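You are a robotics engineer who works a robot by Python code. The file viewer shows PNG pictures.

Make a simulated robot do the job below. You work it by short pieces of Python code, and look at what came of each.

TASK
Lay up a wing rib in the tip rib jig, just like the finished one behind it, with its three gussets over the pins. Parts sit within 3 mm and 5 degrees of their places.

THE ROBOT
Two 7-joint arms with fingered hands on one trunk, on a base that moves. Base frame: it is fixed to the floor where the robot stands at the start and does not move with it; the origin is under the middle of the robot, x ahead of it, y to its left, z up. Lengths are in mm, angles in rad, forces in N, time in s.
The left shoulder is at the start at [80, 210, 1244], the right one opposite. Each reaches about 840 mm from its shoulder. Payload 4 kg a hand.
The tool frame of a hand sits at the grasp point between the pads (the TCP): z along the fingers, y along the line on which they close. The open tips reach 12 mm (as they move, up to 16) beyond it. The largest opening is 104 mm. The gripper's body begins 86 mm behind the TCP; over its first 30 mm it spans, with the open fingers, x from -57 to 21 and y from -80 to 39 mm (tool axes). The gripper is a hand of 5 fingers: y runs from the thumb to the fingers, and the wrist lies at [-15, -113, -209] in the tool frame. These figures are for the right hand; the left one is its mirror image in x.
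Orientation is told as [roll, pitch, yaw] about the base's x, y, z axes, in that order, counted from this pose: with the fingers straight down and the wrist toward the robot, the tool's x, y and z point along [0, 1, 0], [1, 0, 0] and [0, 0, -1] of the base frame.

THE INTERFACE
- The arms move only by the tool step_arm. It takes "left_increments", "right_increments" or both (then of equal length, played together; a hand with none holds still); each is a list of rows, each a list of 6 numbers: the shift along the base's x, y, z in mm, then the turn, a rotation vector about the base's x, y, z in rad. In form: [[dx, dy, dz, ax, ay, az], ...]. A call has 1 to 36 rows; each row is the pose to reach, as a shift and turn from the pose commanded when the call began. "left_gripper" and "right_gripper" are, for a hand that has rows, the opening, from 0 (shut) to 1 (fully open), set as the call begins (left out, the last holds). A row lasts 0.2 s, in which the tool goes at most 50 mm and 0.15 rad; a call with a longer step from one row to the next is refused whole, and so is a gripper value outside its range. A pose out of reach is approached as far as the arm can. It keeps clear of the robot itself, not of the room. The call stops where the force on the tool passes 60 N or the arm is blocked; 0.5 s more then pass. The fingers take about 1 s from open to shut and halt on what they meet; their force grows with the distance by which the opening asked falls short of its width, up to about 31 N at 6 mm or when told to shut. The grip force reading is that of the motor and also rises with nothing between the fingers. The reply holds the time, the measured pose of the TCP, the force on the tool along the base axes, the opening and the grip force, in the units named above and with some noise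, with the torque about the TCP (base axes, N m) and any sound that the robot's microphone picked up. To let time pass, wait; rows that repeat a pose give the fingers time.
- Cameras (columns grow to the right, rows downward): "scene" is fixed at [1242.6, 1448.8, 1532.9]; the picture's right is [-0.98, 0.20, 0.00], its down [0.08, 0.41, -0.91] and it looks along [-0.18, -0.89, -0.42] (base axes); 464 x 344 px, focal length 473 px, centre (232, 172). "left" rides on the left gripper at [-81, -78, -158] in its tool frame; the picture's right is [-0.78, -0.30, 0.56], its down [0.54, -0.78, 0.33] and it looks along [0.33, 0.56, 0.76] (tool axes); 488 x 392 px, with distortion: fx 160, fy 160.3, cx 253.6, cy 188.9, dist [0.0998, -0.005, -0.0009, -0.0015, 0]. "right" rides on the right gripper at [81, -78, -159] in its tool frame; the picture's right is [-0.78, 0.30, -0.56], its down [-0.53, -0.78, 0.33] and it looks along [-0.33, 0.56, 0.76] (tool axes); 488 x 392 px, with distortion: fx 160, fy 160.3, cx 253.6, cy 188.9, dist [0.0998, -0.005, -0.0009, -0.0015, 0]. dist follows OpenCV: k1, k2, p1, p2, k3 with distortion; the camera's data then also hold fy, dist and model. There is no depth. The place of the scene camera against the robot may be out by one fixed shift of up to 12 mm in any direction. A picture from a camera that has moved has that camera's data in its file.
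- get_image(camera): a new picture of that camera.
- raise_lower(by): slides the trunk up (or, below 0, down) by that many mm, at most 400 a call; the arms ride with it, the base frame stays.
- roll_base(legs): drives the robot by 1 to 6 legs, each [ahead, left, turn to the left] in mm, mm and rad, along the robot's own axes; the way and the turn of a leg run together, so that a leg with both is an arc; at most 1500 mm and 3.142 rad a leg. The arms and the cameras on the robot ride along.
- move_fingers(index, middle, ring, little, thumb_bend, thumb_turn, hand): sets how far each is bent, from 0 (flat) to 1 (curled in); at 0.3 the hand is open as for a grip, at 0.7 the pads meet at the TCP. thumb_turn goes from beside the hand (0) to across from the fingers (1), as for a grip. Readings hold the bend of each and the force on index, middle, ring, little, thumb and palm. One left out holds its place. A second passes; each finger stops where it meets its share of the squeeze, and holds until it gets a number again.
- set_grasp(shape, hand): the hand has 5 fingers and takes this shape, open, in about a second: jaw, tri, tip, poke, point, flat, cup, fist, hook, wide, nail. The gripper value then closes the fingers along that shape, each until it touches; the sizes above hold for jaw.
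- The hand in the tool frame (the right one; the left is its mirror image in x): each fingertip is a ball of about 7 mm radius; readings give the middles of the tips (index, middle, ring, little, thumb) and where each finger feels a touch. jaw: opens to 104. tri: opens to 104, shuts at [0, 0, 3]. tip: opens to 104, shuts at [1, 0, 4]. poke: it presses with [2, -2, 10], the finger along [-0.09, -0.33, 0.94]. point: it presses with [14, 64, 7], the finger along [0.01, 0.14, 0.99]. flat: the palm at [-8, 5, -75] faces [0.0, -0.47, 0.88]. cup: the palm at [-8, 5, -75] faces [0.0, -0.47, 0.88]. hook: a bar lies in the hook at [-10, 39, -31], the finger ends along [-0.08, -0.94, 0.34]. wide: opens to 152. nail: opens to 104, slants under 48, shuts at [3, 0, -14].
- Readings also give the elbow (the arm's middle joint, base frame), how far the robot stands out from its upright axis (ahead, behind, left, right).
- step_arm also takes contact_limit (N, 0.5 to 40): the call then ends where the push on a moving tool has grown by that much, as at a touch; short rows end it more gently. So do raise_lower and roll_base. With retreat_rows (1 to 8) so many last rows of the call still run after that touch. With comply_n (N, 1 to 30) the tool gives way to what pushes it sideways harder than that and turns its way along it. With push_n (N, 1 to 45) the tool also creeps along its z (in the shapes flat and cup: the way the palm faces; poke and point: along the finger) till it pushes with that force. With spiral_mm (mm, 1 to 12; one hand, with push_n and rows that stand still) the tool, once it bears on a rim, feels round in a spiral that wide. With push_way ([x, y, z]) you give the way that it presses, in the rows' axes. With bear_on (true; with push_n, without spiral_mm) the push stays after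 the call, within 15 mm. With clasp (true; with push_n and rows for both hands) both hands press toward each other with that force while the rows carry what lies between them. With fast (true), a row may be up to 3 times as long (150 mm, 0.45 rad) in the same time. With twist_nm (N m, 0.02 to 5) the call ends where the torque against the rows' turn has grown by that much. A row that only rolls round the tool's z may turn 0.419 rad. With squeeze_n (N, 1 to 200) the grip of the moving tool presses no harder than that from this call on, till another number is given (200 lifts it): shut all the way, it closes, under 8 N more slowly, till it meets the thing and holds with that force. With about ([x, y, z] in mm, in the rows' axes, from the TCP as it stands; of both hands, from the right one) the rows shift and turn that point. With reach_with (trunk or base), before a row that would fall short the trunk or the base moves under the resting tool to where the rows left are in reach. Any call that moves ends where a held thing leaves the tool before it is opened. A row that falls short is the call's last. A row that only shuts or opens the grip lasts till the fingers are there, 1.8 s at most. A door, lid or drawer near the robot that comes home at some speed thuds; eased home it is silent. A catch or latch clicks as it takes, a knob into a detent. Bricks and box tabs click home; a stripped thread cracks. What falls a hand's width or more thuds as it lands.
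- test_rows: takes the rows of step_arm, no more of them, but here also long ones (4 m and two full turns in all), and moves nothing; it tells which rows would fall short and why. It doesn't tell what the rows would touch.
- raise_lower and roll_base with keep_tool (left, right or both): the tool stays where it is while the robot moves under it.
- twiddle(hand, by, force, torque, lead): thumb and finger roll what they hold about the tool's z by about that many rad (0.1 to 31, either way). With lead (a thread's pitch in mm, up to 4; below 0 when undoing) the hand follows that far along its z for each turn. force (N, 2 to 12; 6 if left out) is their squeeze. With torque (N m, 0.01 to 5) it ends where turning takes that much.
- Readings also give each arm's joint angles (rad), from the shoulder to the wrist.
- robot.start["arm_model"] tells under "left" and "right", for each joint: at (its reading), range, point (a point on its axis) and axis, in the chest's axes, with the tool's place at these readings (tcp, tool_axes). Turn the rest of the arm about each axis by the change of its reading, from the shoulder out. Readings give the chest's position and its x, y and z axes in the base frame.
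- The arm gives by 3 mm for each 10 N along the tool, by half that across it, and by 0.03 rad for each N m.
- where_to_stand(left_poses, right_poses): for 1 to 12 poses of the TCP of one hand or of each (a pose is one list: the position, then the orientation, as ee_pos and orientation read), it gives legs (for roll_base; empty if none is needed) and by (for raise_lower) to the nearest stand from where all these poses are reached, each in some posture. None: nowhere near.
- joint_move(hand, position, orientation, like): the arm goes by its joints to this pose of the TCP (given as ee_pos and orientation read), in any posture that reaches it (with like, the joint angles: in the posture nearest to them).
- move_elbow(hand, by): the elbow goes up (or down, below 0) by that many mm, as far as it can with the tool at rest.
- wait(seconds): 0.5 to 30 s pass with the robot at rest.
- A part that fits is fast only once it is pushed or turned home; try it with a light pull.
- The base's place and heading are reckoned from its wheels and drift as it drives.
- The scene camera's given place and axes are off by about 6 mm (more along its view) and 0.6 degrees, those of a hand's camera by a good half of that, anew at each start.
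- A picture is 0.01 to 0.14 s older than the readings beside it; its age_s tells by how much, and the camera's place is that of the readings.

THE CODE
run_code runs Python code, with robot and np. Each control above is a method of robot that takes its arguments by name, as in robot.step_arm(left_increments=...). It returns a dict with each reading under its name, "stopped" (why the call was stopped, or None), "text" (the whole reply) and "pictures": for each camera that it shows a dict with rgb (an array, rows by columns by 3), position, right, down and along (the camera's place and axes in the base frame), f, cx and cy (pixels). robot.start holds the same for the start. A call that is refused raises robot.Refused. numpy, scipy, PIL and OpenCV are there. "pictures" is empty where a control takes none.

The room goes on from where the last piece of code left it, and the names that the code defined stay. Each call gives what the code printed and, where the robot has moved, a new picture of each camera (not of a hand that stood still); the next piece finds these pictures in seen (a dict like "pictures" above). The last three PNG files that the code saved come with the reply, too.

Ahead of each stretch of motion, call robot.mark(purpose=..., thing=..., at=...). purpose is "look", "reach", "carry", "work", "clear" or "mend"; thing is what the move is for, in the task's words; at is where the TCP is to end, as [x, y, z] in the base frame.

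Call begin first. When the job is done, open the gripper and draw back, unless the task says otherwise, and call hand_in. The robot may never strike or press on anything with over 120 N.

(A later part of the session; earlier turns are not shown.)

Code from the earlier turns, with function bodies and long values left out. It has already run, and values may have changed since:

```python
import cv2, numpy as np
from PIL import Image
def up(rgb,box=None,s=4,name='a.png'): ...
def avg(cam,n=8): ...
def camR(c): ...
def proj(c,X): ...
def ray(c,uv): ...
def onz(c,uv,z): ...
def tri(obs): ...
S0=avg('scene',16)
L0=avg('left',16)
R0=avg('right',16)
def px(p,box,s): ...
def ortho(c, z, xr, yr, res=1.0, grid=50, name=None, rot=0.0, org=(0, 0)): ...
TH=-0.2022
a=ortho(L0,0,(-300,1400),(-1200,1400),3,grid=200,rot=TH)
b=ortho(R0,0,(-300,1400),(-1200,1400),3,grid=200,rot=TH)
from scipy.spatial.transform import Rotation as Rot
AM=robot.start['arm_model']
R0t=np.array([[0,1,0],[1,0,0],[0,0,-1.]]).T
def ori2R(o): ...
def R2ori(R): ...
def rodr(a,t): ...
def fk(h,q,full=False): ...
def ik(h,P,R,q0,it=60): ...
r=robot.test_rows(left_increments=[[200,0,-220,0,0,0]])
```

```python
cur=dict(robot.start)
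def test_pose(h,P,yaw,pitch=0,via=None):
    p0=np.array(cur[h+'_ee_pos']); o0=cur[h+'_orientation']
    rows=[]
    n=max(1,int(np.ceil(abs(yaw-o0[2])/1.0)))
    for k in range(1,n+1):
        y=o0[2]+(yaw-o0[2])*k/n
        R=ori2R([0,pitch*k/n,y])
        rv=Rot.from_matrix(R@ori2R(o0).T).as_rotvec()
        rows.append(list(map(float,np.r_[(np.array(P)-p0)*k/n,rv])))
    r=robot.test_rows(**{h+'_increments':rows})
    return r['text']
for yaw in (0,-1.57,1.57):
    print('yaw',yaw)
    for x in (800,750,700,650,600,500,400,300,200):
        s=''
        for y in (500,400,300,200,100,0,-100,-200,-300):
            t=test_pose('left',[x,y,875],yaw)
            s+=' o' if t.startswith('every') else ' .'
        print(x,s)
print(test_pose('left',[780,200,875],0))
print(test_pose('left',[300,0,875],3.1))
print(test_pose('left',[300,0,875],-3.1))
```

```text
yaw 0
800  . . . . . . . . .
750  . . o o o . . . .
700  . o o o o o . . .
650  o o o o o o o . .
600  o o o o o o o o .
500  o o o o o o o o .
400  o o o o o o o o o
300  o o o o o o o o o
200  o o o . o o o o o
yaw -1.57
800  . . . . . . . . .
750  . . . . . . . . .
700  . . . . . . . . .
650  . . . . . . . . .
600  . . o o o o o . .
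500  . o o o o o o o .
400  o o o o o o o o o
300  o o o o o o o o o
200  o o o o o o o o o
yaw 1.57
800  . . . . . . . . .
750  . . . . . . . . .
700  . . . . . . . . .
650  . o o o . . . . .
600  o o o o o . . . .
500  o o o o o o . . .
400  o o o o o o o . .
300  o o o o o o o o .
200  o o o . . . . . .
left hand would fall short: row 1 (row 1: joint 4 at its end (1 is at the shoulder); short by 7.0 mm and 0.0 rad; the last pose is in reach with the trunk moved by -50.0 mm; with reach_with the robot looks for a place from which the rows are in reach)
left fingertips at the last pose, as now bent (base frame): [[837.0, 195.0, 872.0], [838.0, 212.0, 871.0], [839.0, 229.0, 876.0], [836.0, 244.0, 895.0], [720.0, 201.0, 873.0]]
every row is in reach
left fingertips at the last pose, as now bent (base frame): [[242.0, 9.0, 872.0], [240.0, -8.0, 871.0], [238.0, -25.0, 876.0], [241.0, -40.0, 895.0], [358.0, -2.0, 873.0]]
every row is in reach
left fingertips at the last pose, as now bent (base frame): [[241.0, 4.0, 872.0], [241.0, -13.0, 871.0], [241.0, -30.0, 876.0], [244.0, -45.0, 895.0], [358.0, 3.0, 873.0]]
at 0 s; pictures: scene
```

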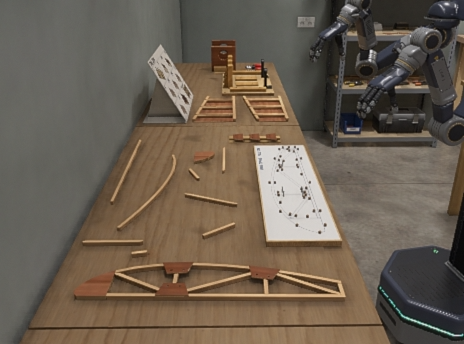

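```python
def T2B(u,v,th=None):
    th=TH if th is None else th
    return np.array([np.cos(th)*u-np.sin(th)*v,np.sin(th)*u+np.cos(th)*v])
def leg_to(x,y,hd):
    x0,y0,h0=cur['robot x, y, heading']; d=np.array([x-x0,y-y0]); t=hd-h0
    d=np.array([[np.cos(h0),np.sin(h0)],[-np.sin(h0),np.cos(h0)]])@d
    if abs(t)>1e-4:
        V=np.array([[np.sin(t),-(1-np.cos(t))],[1-np.cos(t),np.sin(t)]])/t; d=np.linalg.solve(V,d)
    return [float(d[0]),float(d[1]),float(t)]
def upd(r):
    for k,v in r.items():
        if k not in('pictures',): cur[k]=v
    return r
xy=T2B(220,330)
robot.mark(purpose='reach',thing='tip rib jig',at=[float(xy[0]+550),float(xy[1]+75),1090])
r=upd(robot.roll_base(legs=[leg_to(xy[0],xy[1],TH)])); print(r['text'])
S1=avg('scene',12); L1=avg('left',16); R1=avg('right',16)
ortho(L1,879,(620,1000),(-150,700),0.55,name='a.png',rot=TH);
ortho(R1,879,(620,1000),(-150,700),0.55,name='b.png',rot=TH);
up(S1['rgb'],(240,0,464,344),3,'c.png');
```

```text
time_s: 3.1
left_ee_pos: [833.0, 354.1, 1088.9]
left_orientation: [-0.001, 0.002, -0.203]
left_wrist_force: [0.0, 0.4, -0.3]
left_ft_torque: [0.01, -0.02, -0.02]
left_opening: 103.7
left_grasp_force: 0.2
left_shape: jaw
left_bend: [0.3, 0.3, 0.3, 0.3, 0.3, 0.97]
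left_finger forces: [0.0, 0.1, 0.0, 0.0, 0.1, 0.0]
left_fingertips: [[-5.9, 57.4, 2.8], [10.6, 58.6, 3.9], [27.5, 59.8, -0.5], [43.6, 56.7, -19.0], [0.3, -58.6, 1.8]]
left_joint angles: [-0.007, 0.827, -0.026, 1.827, 0.0, -2.007, 0.03]
left_elbow: [604.5, 424.6, 1026.6]
right_ee_pos: [707.3, -101.4, 1154.7]
right_orientation: [0.003, 0.003, -0.203]
right_wrist_force: [-0.8, -0.1, 1.0]
right_ft_torque: [-0.01, 0.03, -0.02]
right_opening: 103.5
right_grasp_force: 0.1
right_shape: jaw
right_bend: [0.3, 0.3, 0.3, 0.3, 0.3, 0.97]
right_finger forces: [0.0, 0.0, 0.0, 0.0, 0.1, 0.0]
right_fingertips: [[6.1, 58.5, 2.9], [-10.6, 58.8, 3.3], [-27.9, 58.8, 0.2], [-43.1, 57.4, -19.3], [-0.1, -59.0, 1.2]]
right_joint angles: [0.75, 1.141, -0.545, 1.829, 0.777, -2.016, 0.328]
right_elbow: [461.6, -165.9, 1102.7]
trunk travel left (down, up): [-619.0, 221.0]
robot x, y, heading: [283.6, 279.1, -0.202]
stands out: [603.0, 270.0, 274.0, 471.0]
chest position: [284.9, 277.5, 1244.7]
chest axes: [[0.9791, -0.2034, -0.0028], [0.2034, 0.9791, 0.0005], [0.0027, -0.001, 1.0]]
at 3 s; pictures: scene, right, left, a.png, b.png, c.png
```

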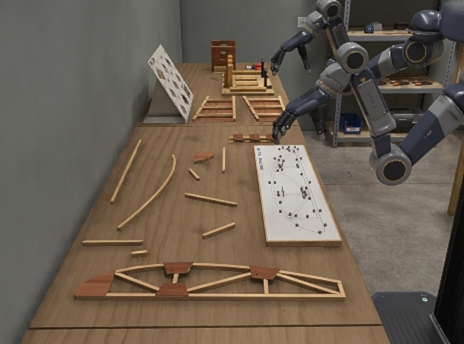

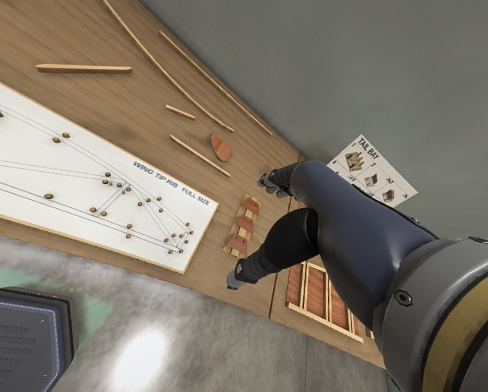

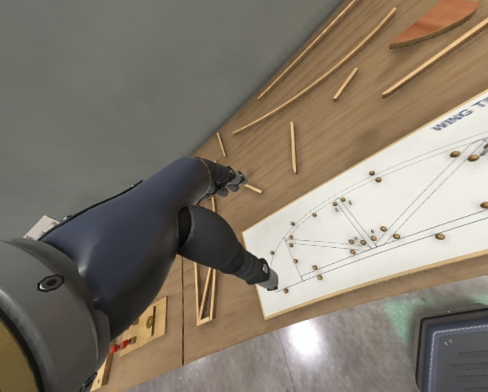

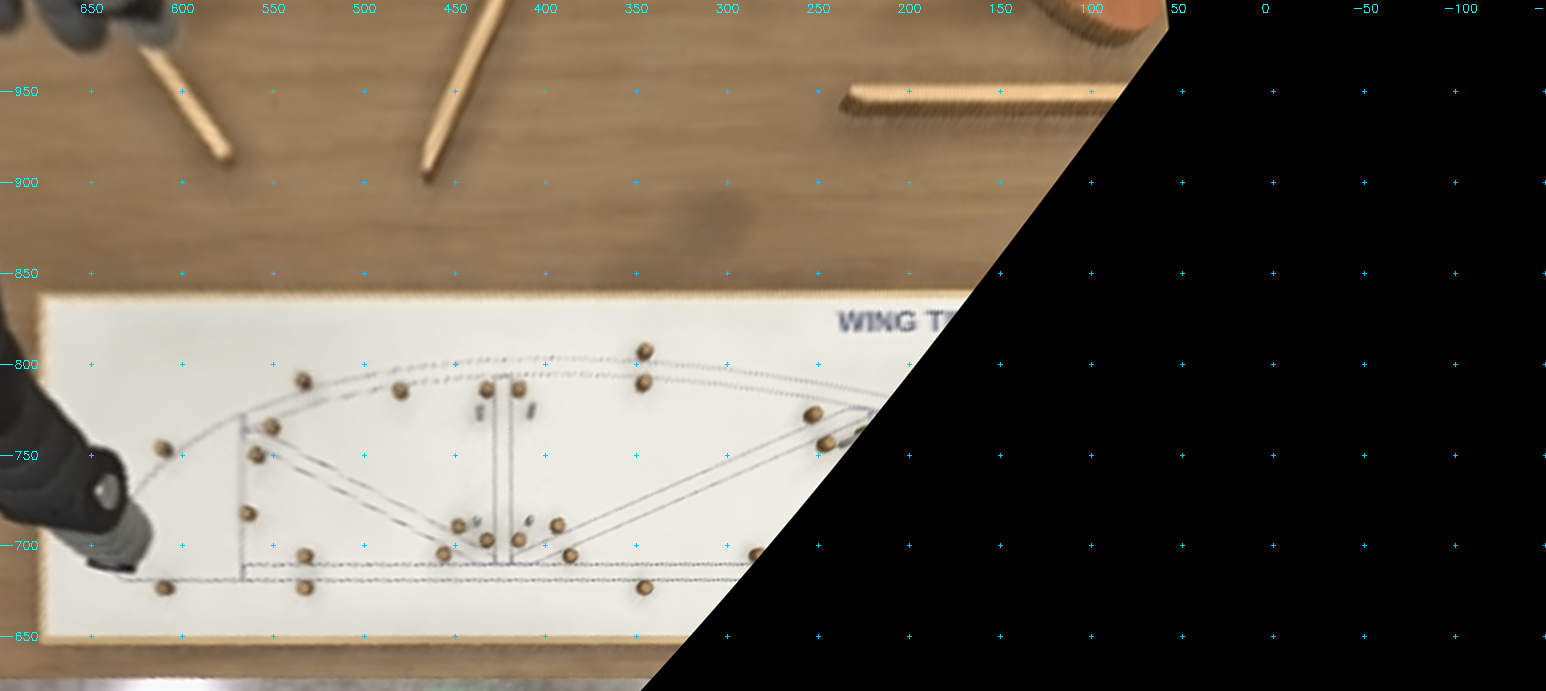

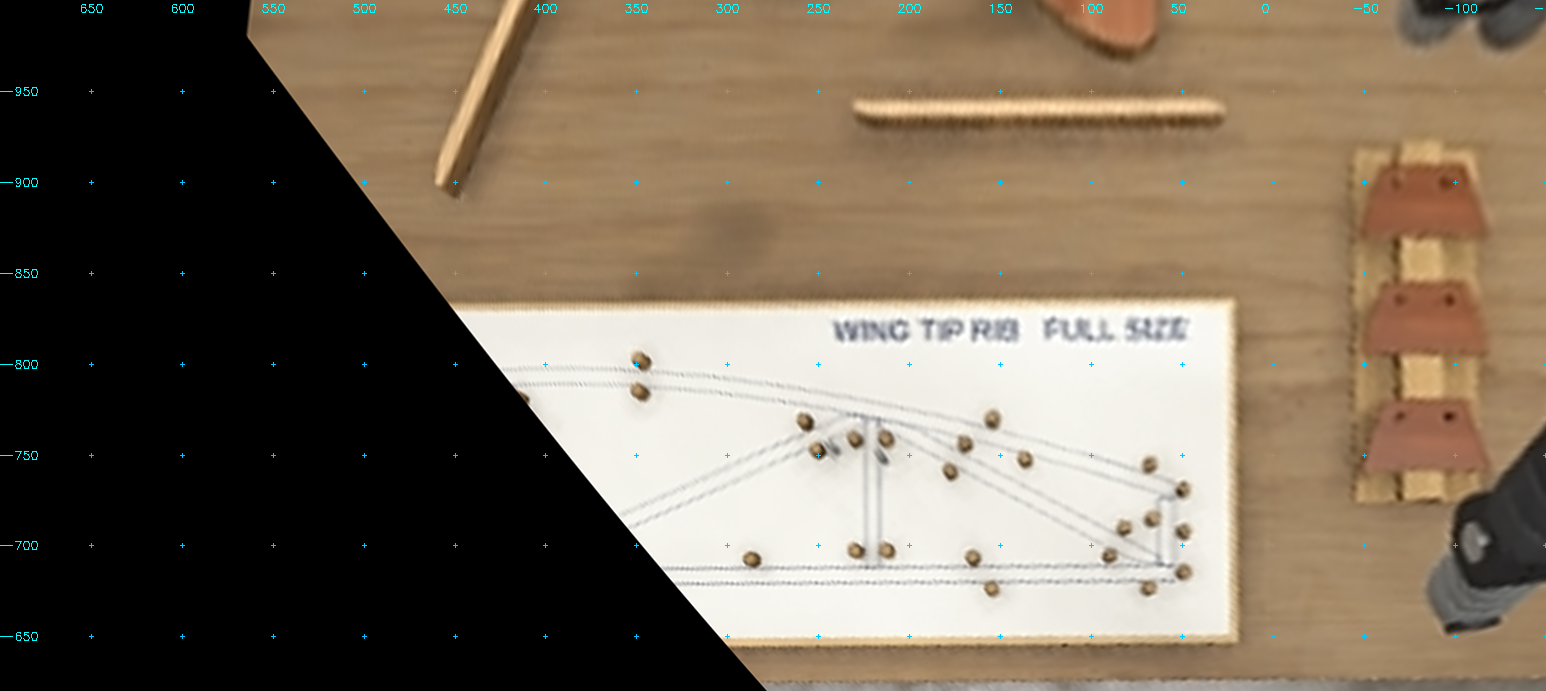

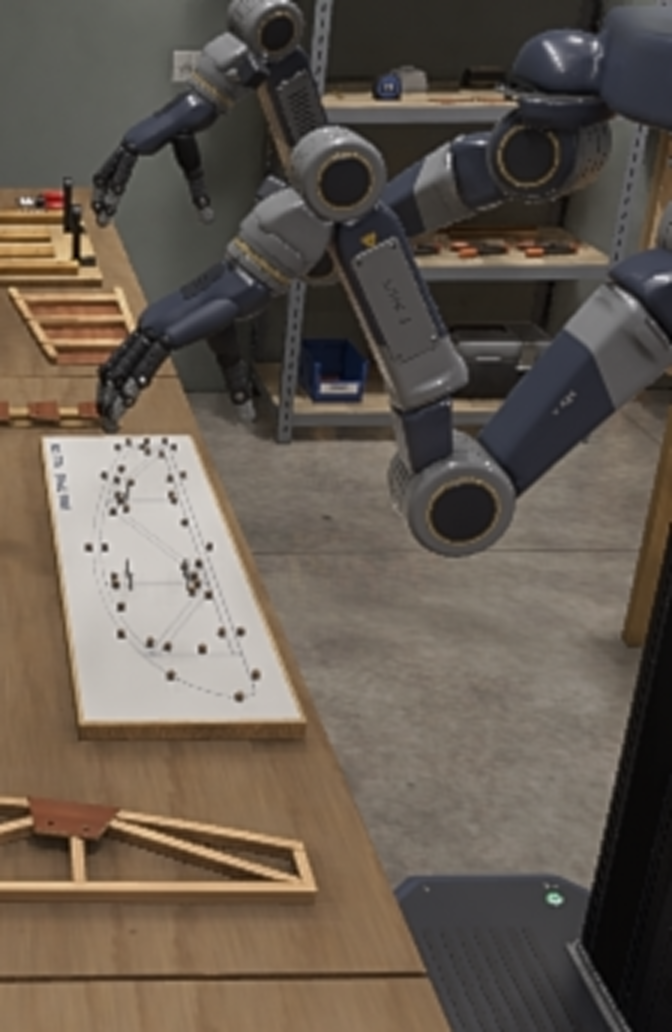

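```python
def B2T(P):
    P=np.asarray(P,float); c,s=np.cos(TH),np.sin(TH); Q=P.copy()
    Q[...,0]=c*P[...,0]+s*P[...,1]; Q[...,1]=-s*P[...,0]+c*P[...,1]; return Q
def TB(P):
    P=np.asarray(P,float); c,s=np.cos(TH),np.sin(TH); Q=P.copy()
    Q[...,0]=c*P[...,0]-s*P[...,1]; Q[...,1]=s*P[...,0]+c*P[...,1]; return Q
c0=B2T(S1['position'])
for p in [(583,935),(665,620),(572,945)]:
    d=B2T(ray(S1,px(p,(240,0),3))[0])
    for v in (330-80,330,330+80):
        t=(v-c0[1])/d[1]; print(p,np.round(c0+t*d))
ortho(L1,871,(850,1400),(-100,900),0.65,name='a.png',rot=TH);
ortho(R1,871,(850,1400),(-200,800),0.65,name='b.png',rot=TH);
ortho(S1,871,(660,1290),(720,900),0.4,name='c.png',rot=TH-np.pi/2*0,grid=0);
im=ortho(S1,871,(660,1290),(720,900),0.4,rot=TH,grid=0); Image.fromarray(np.rot90(im)).save('c.png')
```

```text
(583, 935) [153. 250. 289.]
(583, 935) [197. 330. 359.]
(583, 935) [240. 410. 429.]
(665, 620) [142. 250. 747.]
(665, 620) [186. 330. 792.]
(665, 620) [230. 410. 836.]
(572, 945) [164. 250. 273.]
(572, 945) [207. 330. 344.]
(572, 945) [250. 410. 415.]
at 3 s; pictures: a.png, b.png, c.png
```

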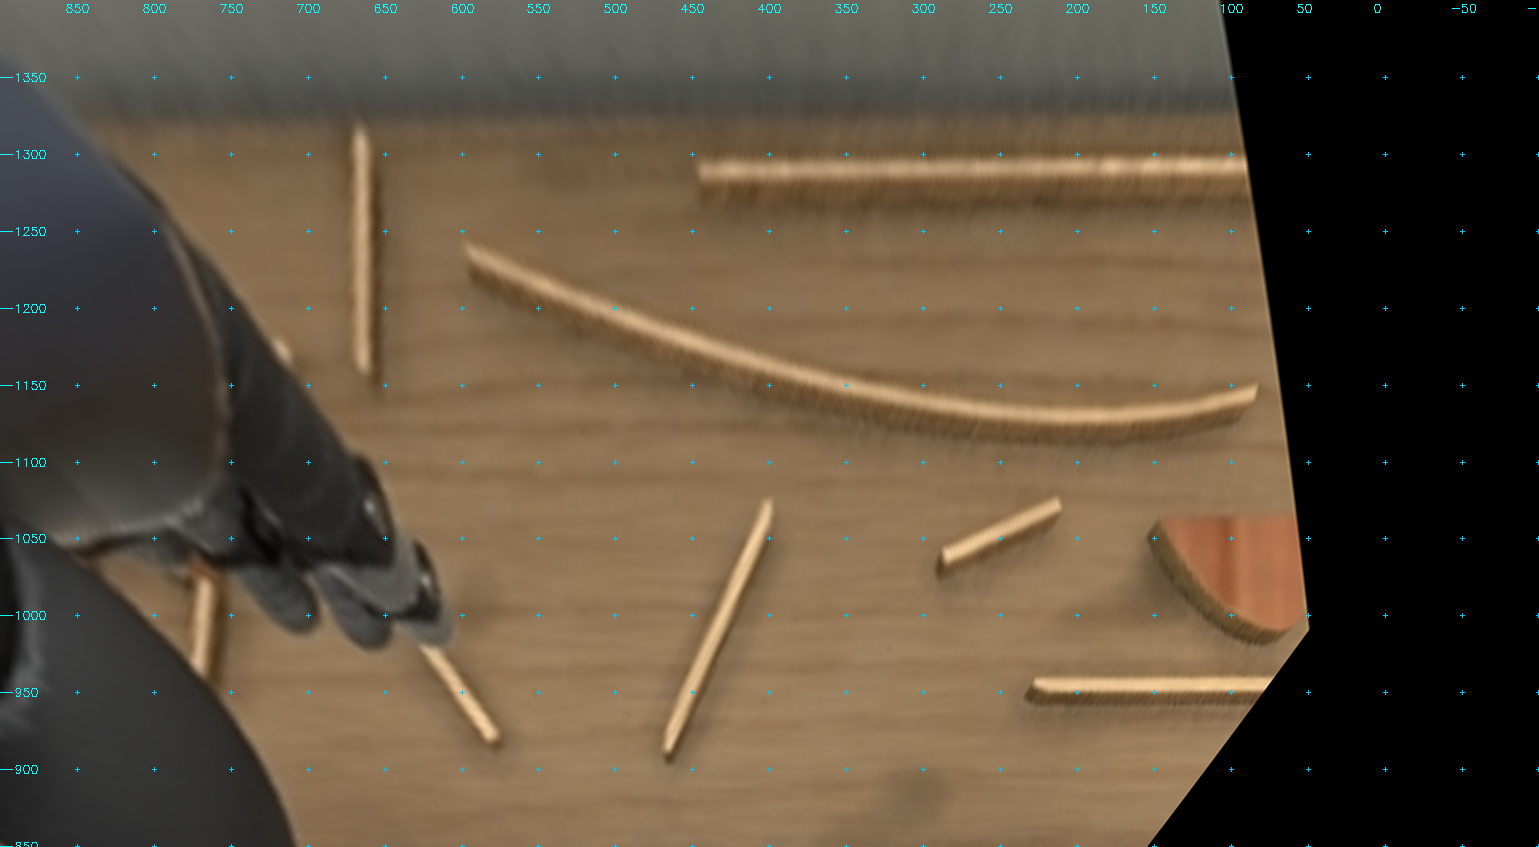

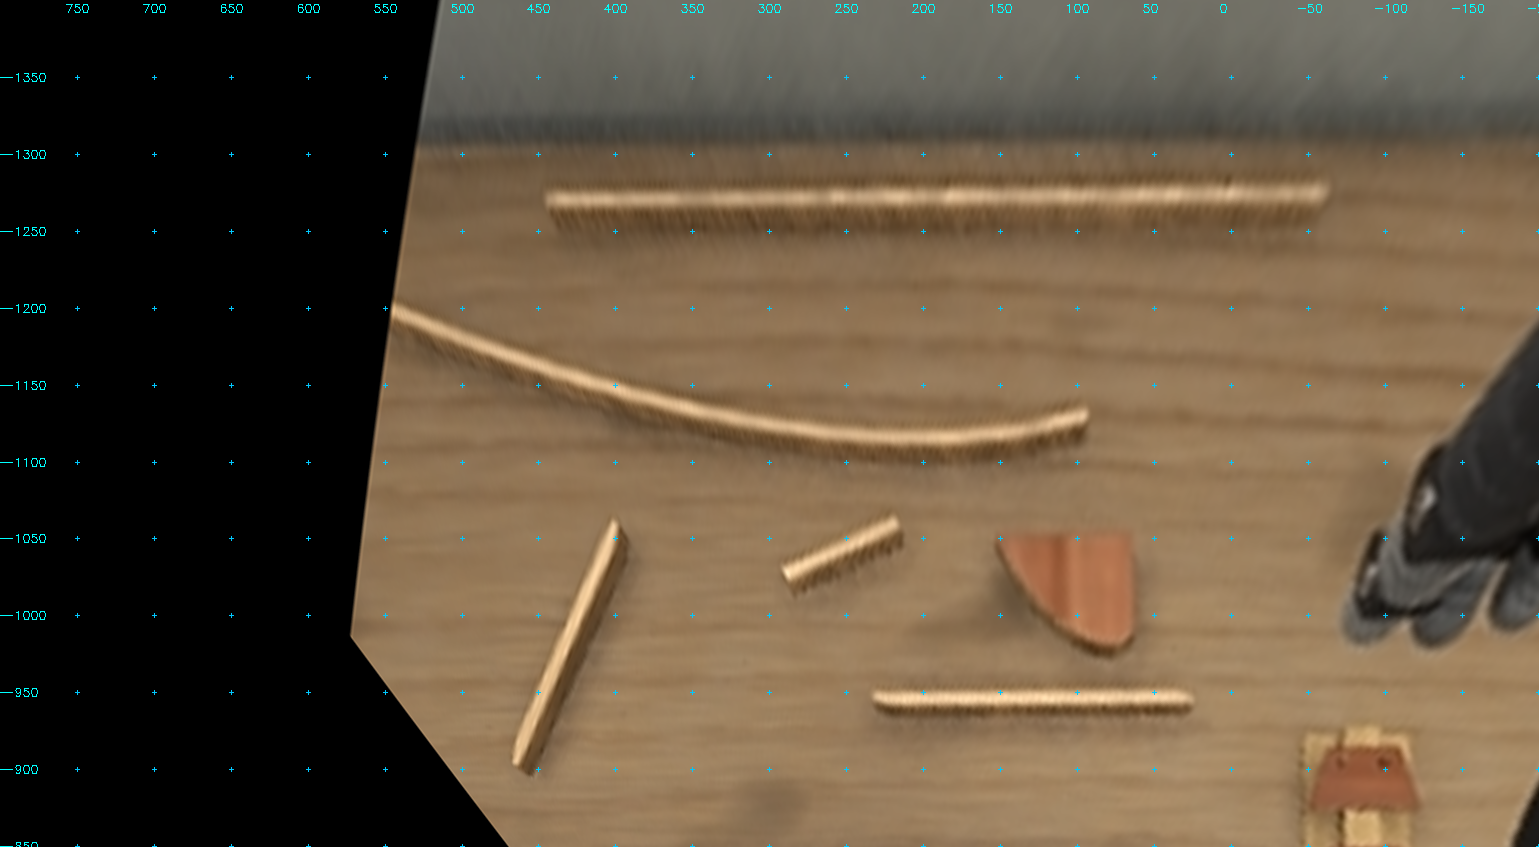

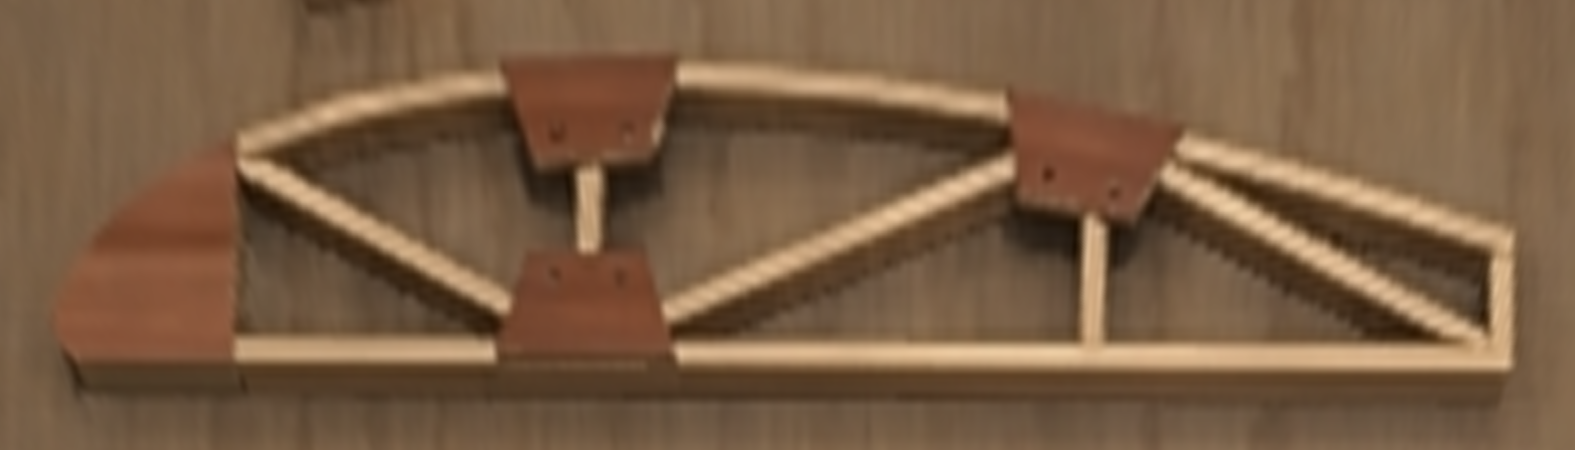

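```python
for i in range(4):
    r=robot.get_image(camera='left'); p=r['pictures']['left']; print(p['position'],p['right'],p['along'], r.get('left_ee_pos'))
print(r['text'])
up(L1['rgb'],(270,130,488,310),7,'a.png')
up(R1['rgb'],(30,120,280,280),6,'b.png');
```

```text
[ 741.8  290.3 1249.3] [-0.4488 -0.6997 -0.5557] [ 0.6106  0.2141 -0.7625] None
[ 741.8  290.3 1249.3] [-0.4488 -0.6997 -0.5557] [ 0.6106  0.2141 -0.7625] None
[ 741.8  290.3 1249.3] [-0.4488 -0.6997 -0.5557] [ 0.6106  0.2141 -0.7625] None
[ 741.8  290.3 1249.3] [-0.4488 -0.6997 -0.5557] [ 0.6106  0.2141 -0.7625] None
taken
at 3 s; pictures: a.png, b.png
```

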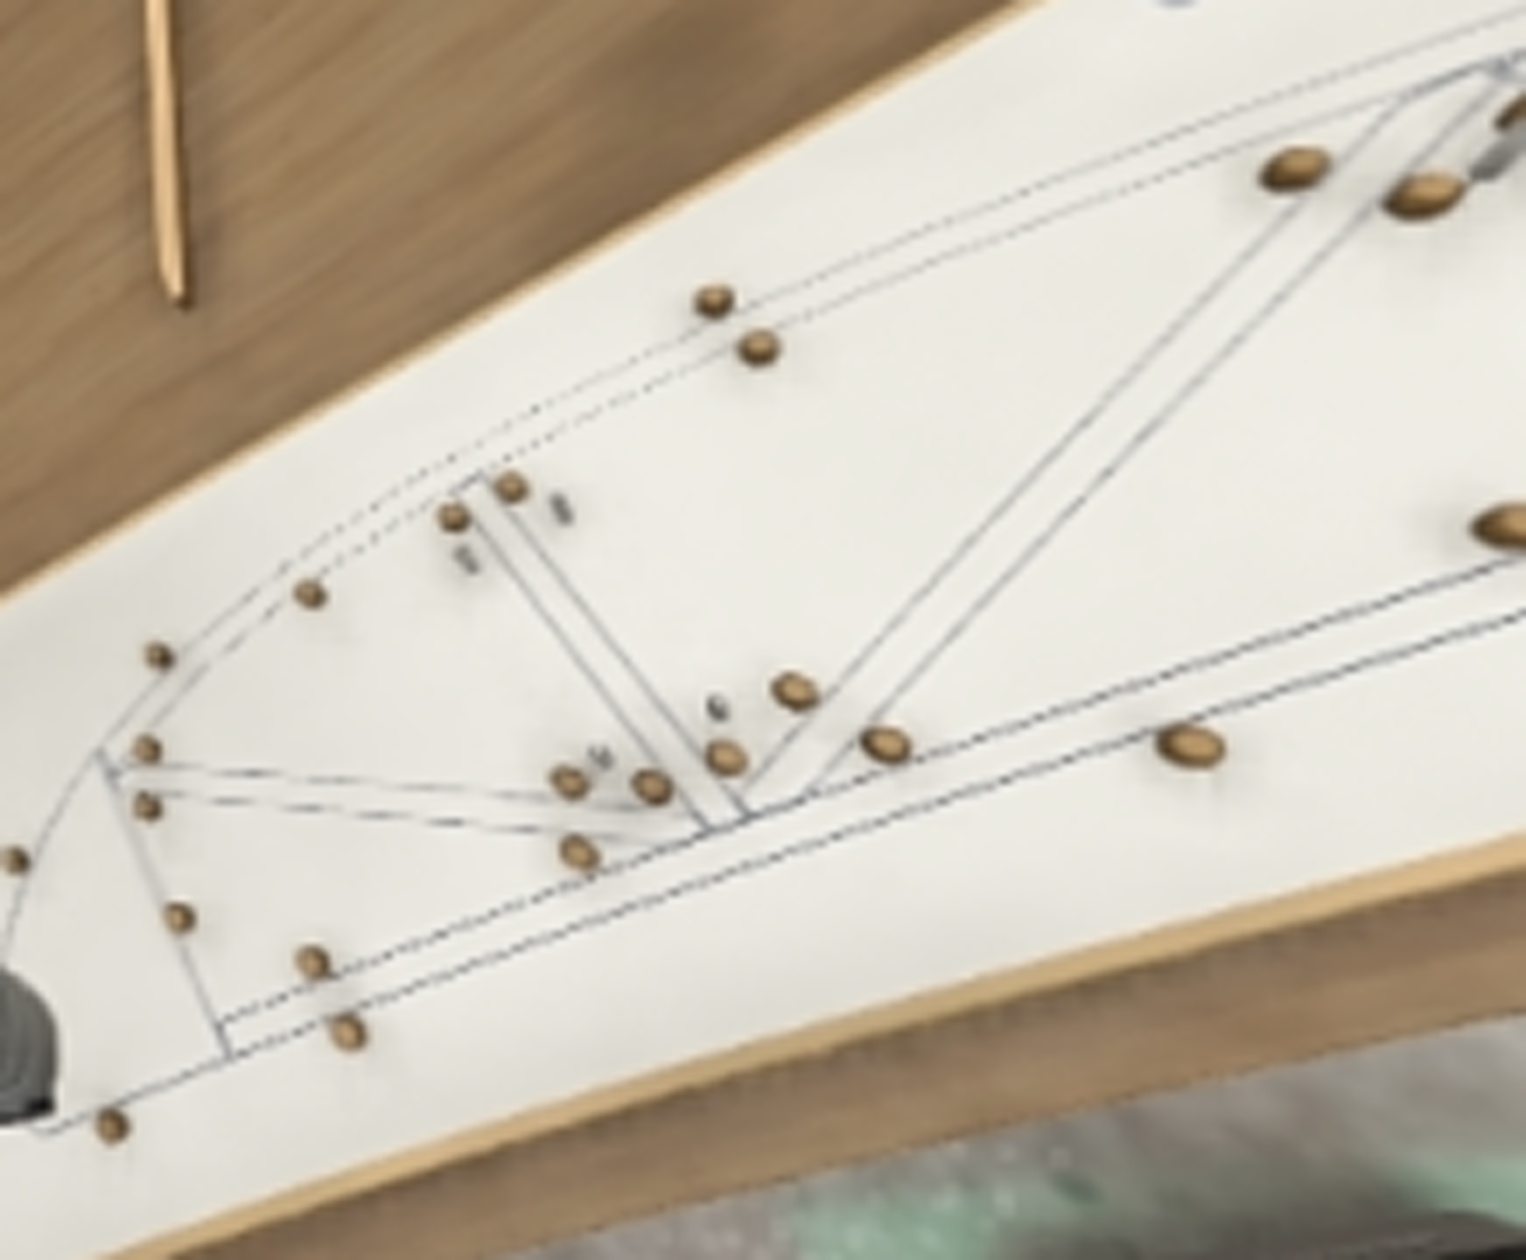

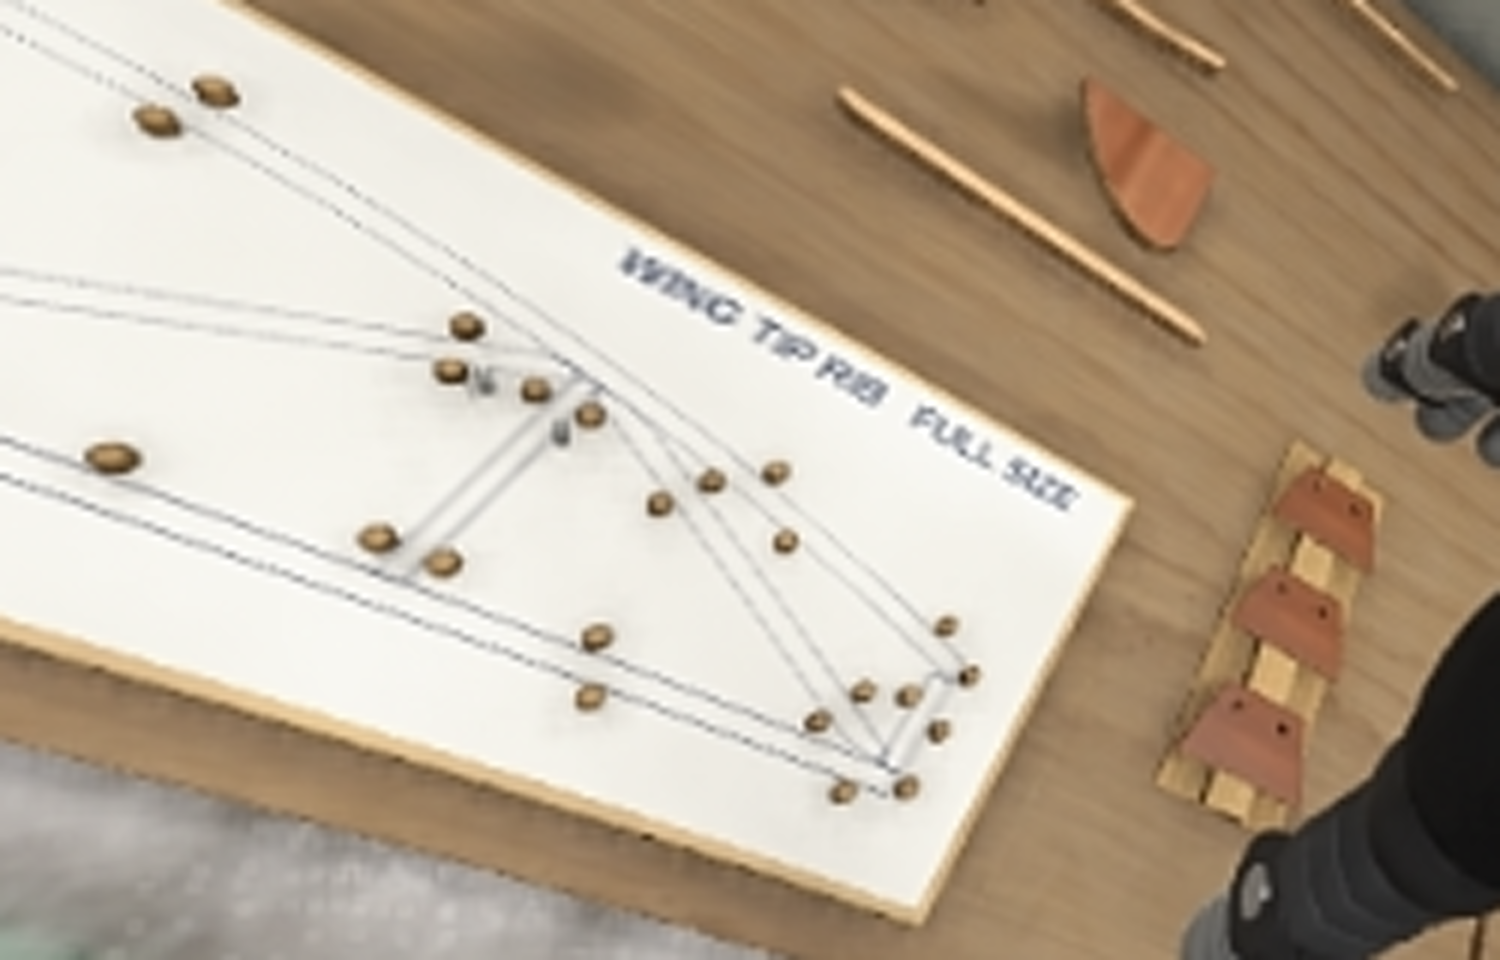

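```python
lib=r'''
PEG0=np.array([(698,640),(753,610),(676.6,609.3),(717.9,563.6),(749.8,558.7),(765.2,550.4),(790.5,532.8),(694.2,532.3),(676.6,532.3),(785,479.5),(695.3,456.4),(710.7,448.1),(703,432.2),(703,414.6),(786,432.2),(786,414.6),(711.3,393.1),(694.8,386.5),(807,345.3),(789.9,345.8),(676.6,345.3),(694.8,283.7),(772.3,252.9),(756.4,245.7),(762,226.2),(762,209.7),(700,226.2),(700,209),(744,174),(759,166),(773,151),(751,133),(695,162),(677,151.5),(696,86.5),(712,79),(717,63),(747,64.5),(733,46),(710,46),(687,46),(677,65)],float)
def Rz(t): return np.array([[np.cos(t),-np.sin(t),0],[np.sin(t),np.cos(t),0],[0,0,1.]])
def rv2R(v): return Rot.from_rotvec(v).as_matrix()
# world = table frame. stand s: world = Rz(-TH+dth)*(base-c)+Rz(-TH)c+[dx,dy,0]
def stand_T(s,par=None):
    st=STANDS[s]; p=st['par'] if par is None else par
    c=np.array([st['odo'][0],st['odo'][1],0.]); R=Rz(-TH+p[2]); t=Rz(-TH)@c+np.array([p[0],p[1],0])-R@c
    return R,t
def wcam(v,he=None,sp=None,dv=None):
    c=v['cam']; he=HE[v['name']] if he is None else he; dv=v['dv'] if dv is None else dv
    Rc=camR(c).T; U,_,Vt=np.linalg.svd(Rc); Rc=U@Vt
    pos=c['position']+Rc@he[3:6]; Rc=Rc@rv2R(he[:3])
    if v['name']!='scene':
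        Rd=rv2R(dv[:3]); pos=v['tcp']+Rd@(pos-v['tcp'])+dv[3:]; Rc=Rd@Rc
        R,t=stand_T(v['stand'],sp)
    else: R,t=Rz(-TH),np.zeros(3)
    Rc=R@Rc; o=dict(c); o['position']=R@pos+t; o['right'],o['down'],o['along']=Rc.T
    o['cx']=c['cx']-0.5; o['cy']=c['cy']-0.5
    return o
def addview(name,c,stand=None,st=None):
    st=cur if st is None else st
    v=dict(name=name,cam=c,stand=len(STANDS)-1 if stand is None else stand,dv=np.zeros(6),obs={})
    if name!='scene':
        v['tcp']=np.array(st[name+'_ee_pos'],float); v['ori']=np.array(st[name+'_orientation'],float); v['tips']=np.array(st[name+'_fingertips'])
    VIEWS.append(v); return v
def peg_sil(c,P,r=3.8,h=4.0):
    a=np.linspace(0,2*np.pi,20,endpoint=False)
    X=np.vstack([np.c_[P[0]+r*np.cos(a),P[1]+r*np.sin(a),np.full(20,P[2]+s*h)] for s in(-1,1)])
    return cv2.convexHull(proj(c,X).astype(np.float32))[:,0]
def polymask(shape,poly,off=(0,0)):
    m=np.zeros(shape,np.uint8); cv2.fillPoly(m,[np.round((poly-off)*16).astype(np.int32)],1,shift=4); return m
def find_pegs(v,search=4,verbose=False):
    c=wcam(v); im=c['f32']; B=im[...,2]; H,W=B.shape; out={}
    white=cv2.morphologyEx(B,cv2.MORPH_CLOSE,np.ones((21,21),np.uint8))
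    rel=B/np.maximum(white,1)
    al=np.clip((0.80-rel)/(0.80-0.45),0,1)*(white>130)
    bm=(rel<0.66)&(white>110)|(white<=110)
    n,lab,stats,cen=cv2.connectedComponentsWithStats(bm.astype(np.uint8))
    for i,P in enumerate(PEG):
        Y=camR(c)@(P-c['position'])
        if Y[2]<30: continue
        uv=proj(c,P)
        if not(4<uv[0]<W-4 and 4<uv[1]<H-4): continue
        sil=peg_sil(c,P); A=cv2.contourArea(sil)
        d=np.linalg.norm(cen-uv,axis=1); d[0]=1e9
        d[(stats[:,4]<0.45*A)|(stats[:,4]>1.6*A+4)]=1e9
        k=np.argmin(d)
        if d[k]>search: continue
        x,y,w,h,_=stats[k]
        if x<1 or y<1 or x+w>W-1 or y+h>H-1: continue
        m=cv2.dilate((lab==k).astype(np.uint8),np.ones((3,3),np.uint8))>0
        m&=(lab==k)|(lab==0)
        yy,xx=np.nonzero(m); wv=al[yy,xx]
        col=im[lab==k].mean(0)
        if col[0]-col[2]<12: continue
        M=cv2.moments(sil); sc=np.array([M['m10'],M['m01']])/M['m00']
        out[i]=np.array([(xx*wv).sum(),(yy*wv).sum()])/wv.sum()-(sc-uv)
    v['obs']=out; return out
def showv(v,name,box=None,s=3,extra=None):
    c=wcam(v); x0,y0,x1,y1=box if box else (0,0,c['rgb'].shape[1],c['rgb'].shape[0])
    im=cv2.resize(c['rgb'][y0:y1,x0:x1],None,fx=s,fy=s,interpolation=cv2.INTER_CUBIC).copy()
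    f=lambda p:tuple(np.round((np.asarray(p)-[x0,y0]+.5)*s-.5).astype(int).tolist())
    for i,P in enumerate(PEG):
        if (camR(c)@(P-c['position']))[2]<30: continue
        uv=proj(c,P)
        if np.abs(uv).max()<2000: cv2.drawMarker(im,f(uv),(255,0,0),0,5,1)
        if i in v['obs']: cv2.circle(im,f(v['obs'][i]),3,(0,255,0),1)
    if name: Image.fromarray(im).save(name)
    return im
'''
exec(lib)
STANDS=[dict(odo=robot.start['robot x, y, heading'],par=np.zeros(3)),dict(odo=cur['robot x, y, heading'],par=np.zeros(3))]
HE={k:np.zeros(6) for k in('left','right','scene')}
VIEWS=[]; PEG=np.c_[PEG0,np.full(len(PEG0),883.)]
vS=addview('scene',S0,0); vL0=addview('left',L0,0,robot.start); vR0=addview('right',R0,0,robot.start); vL1=addview('left',L1,1); vR1=addview('right',R1,1)
for v in VIEWS: print(v['name'],len(find_pegs(v,4)))
a=showv(vL0,None,(200,50,440,210),4); b=showv(vR0,None,(0,0,240,160),4); Image.fromarray(np.vstack([a,b])).save('a.png')
a=showv(vL1,None,(248,130,488,310),4); b=showv(vR1,None,(0,100,240,280),4); Image.fromarray(np.vstack([a,b])).save('b.png')
showv(vS,'c.png',(245,135,350,250),9);
```

```text
scene 29
left 31
right 22
left 21
right 20
at 3 s; pictures: a.png, b.png, c.png
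```

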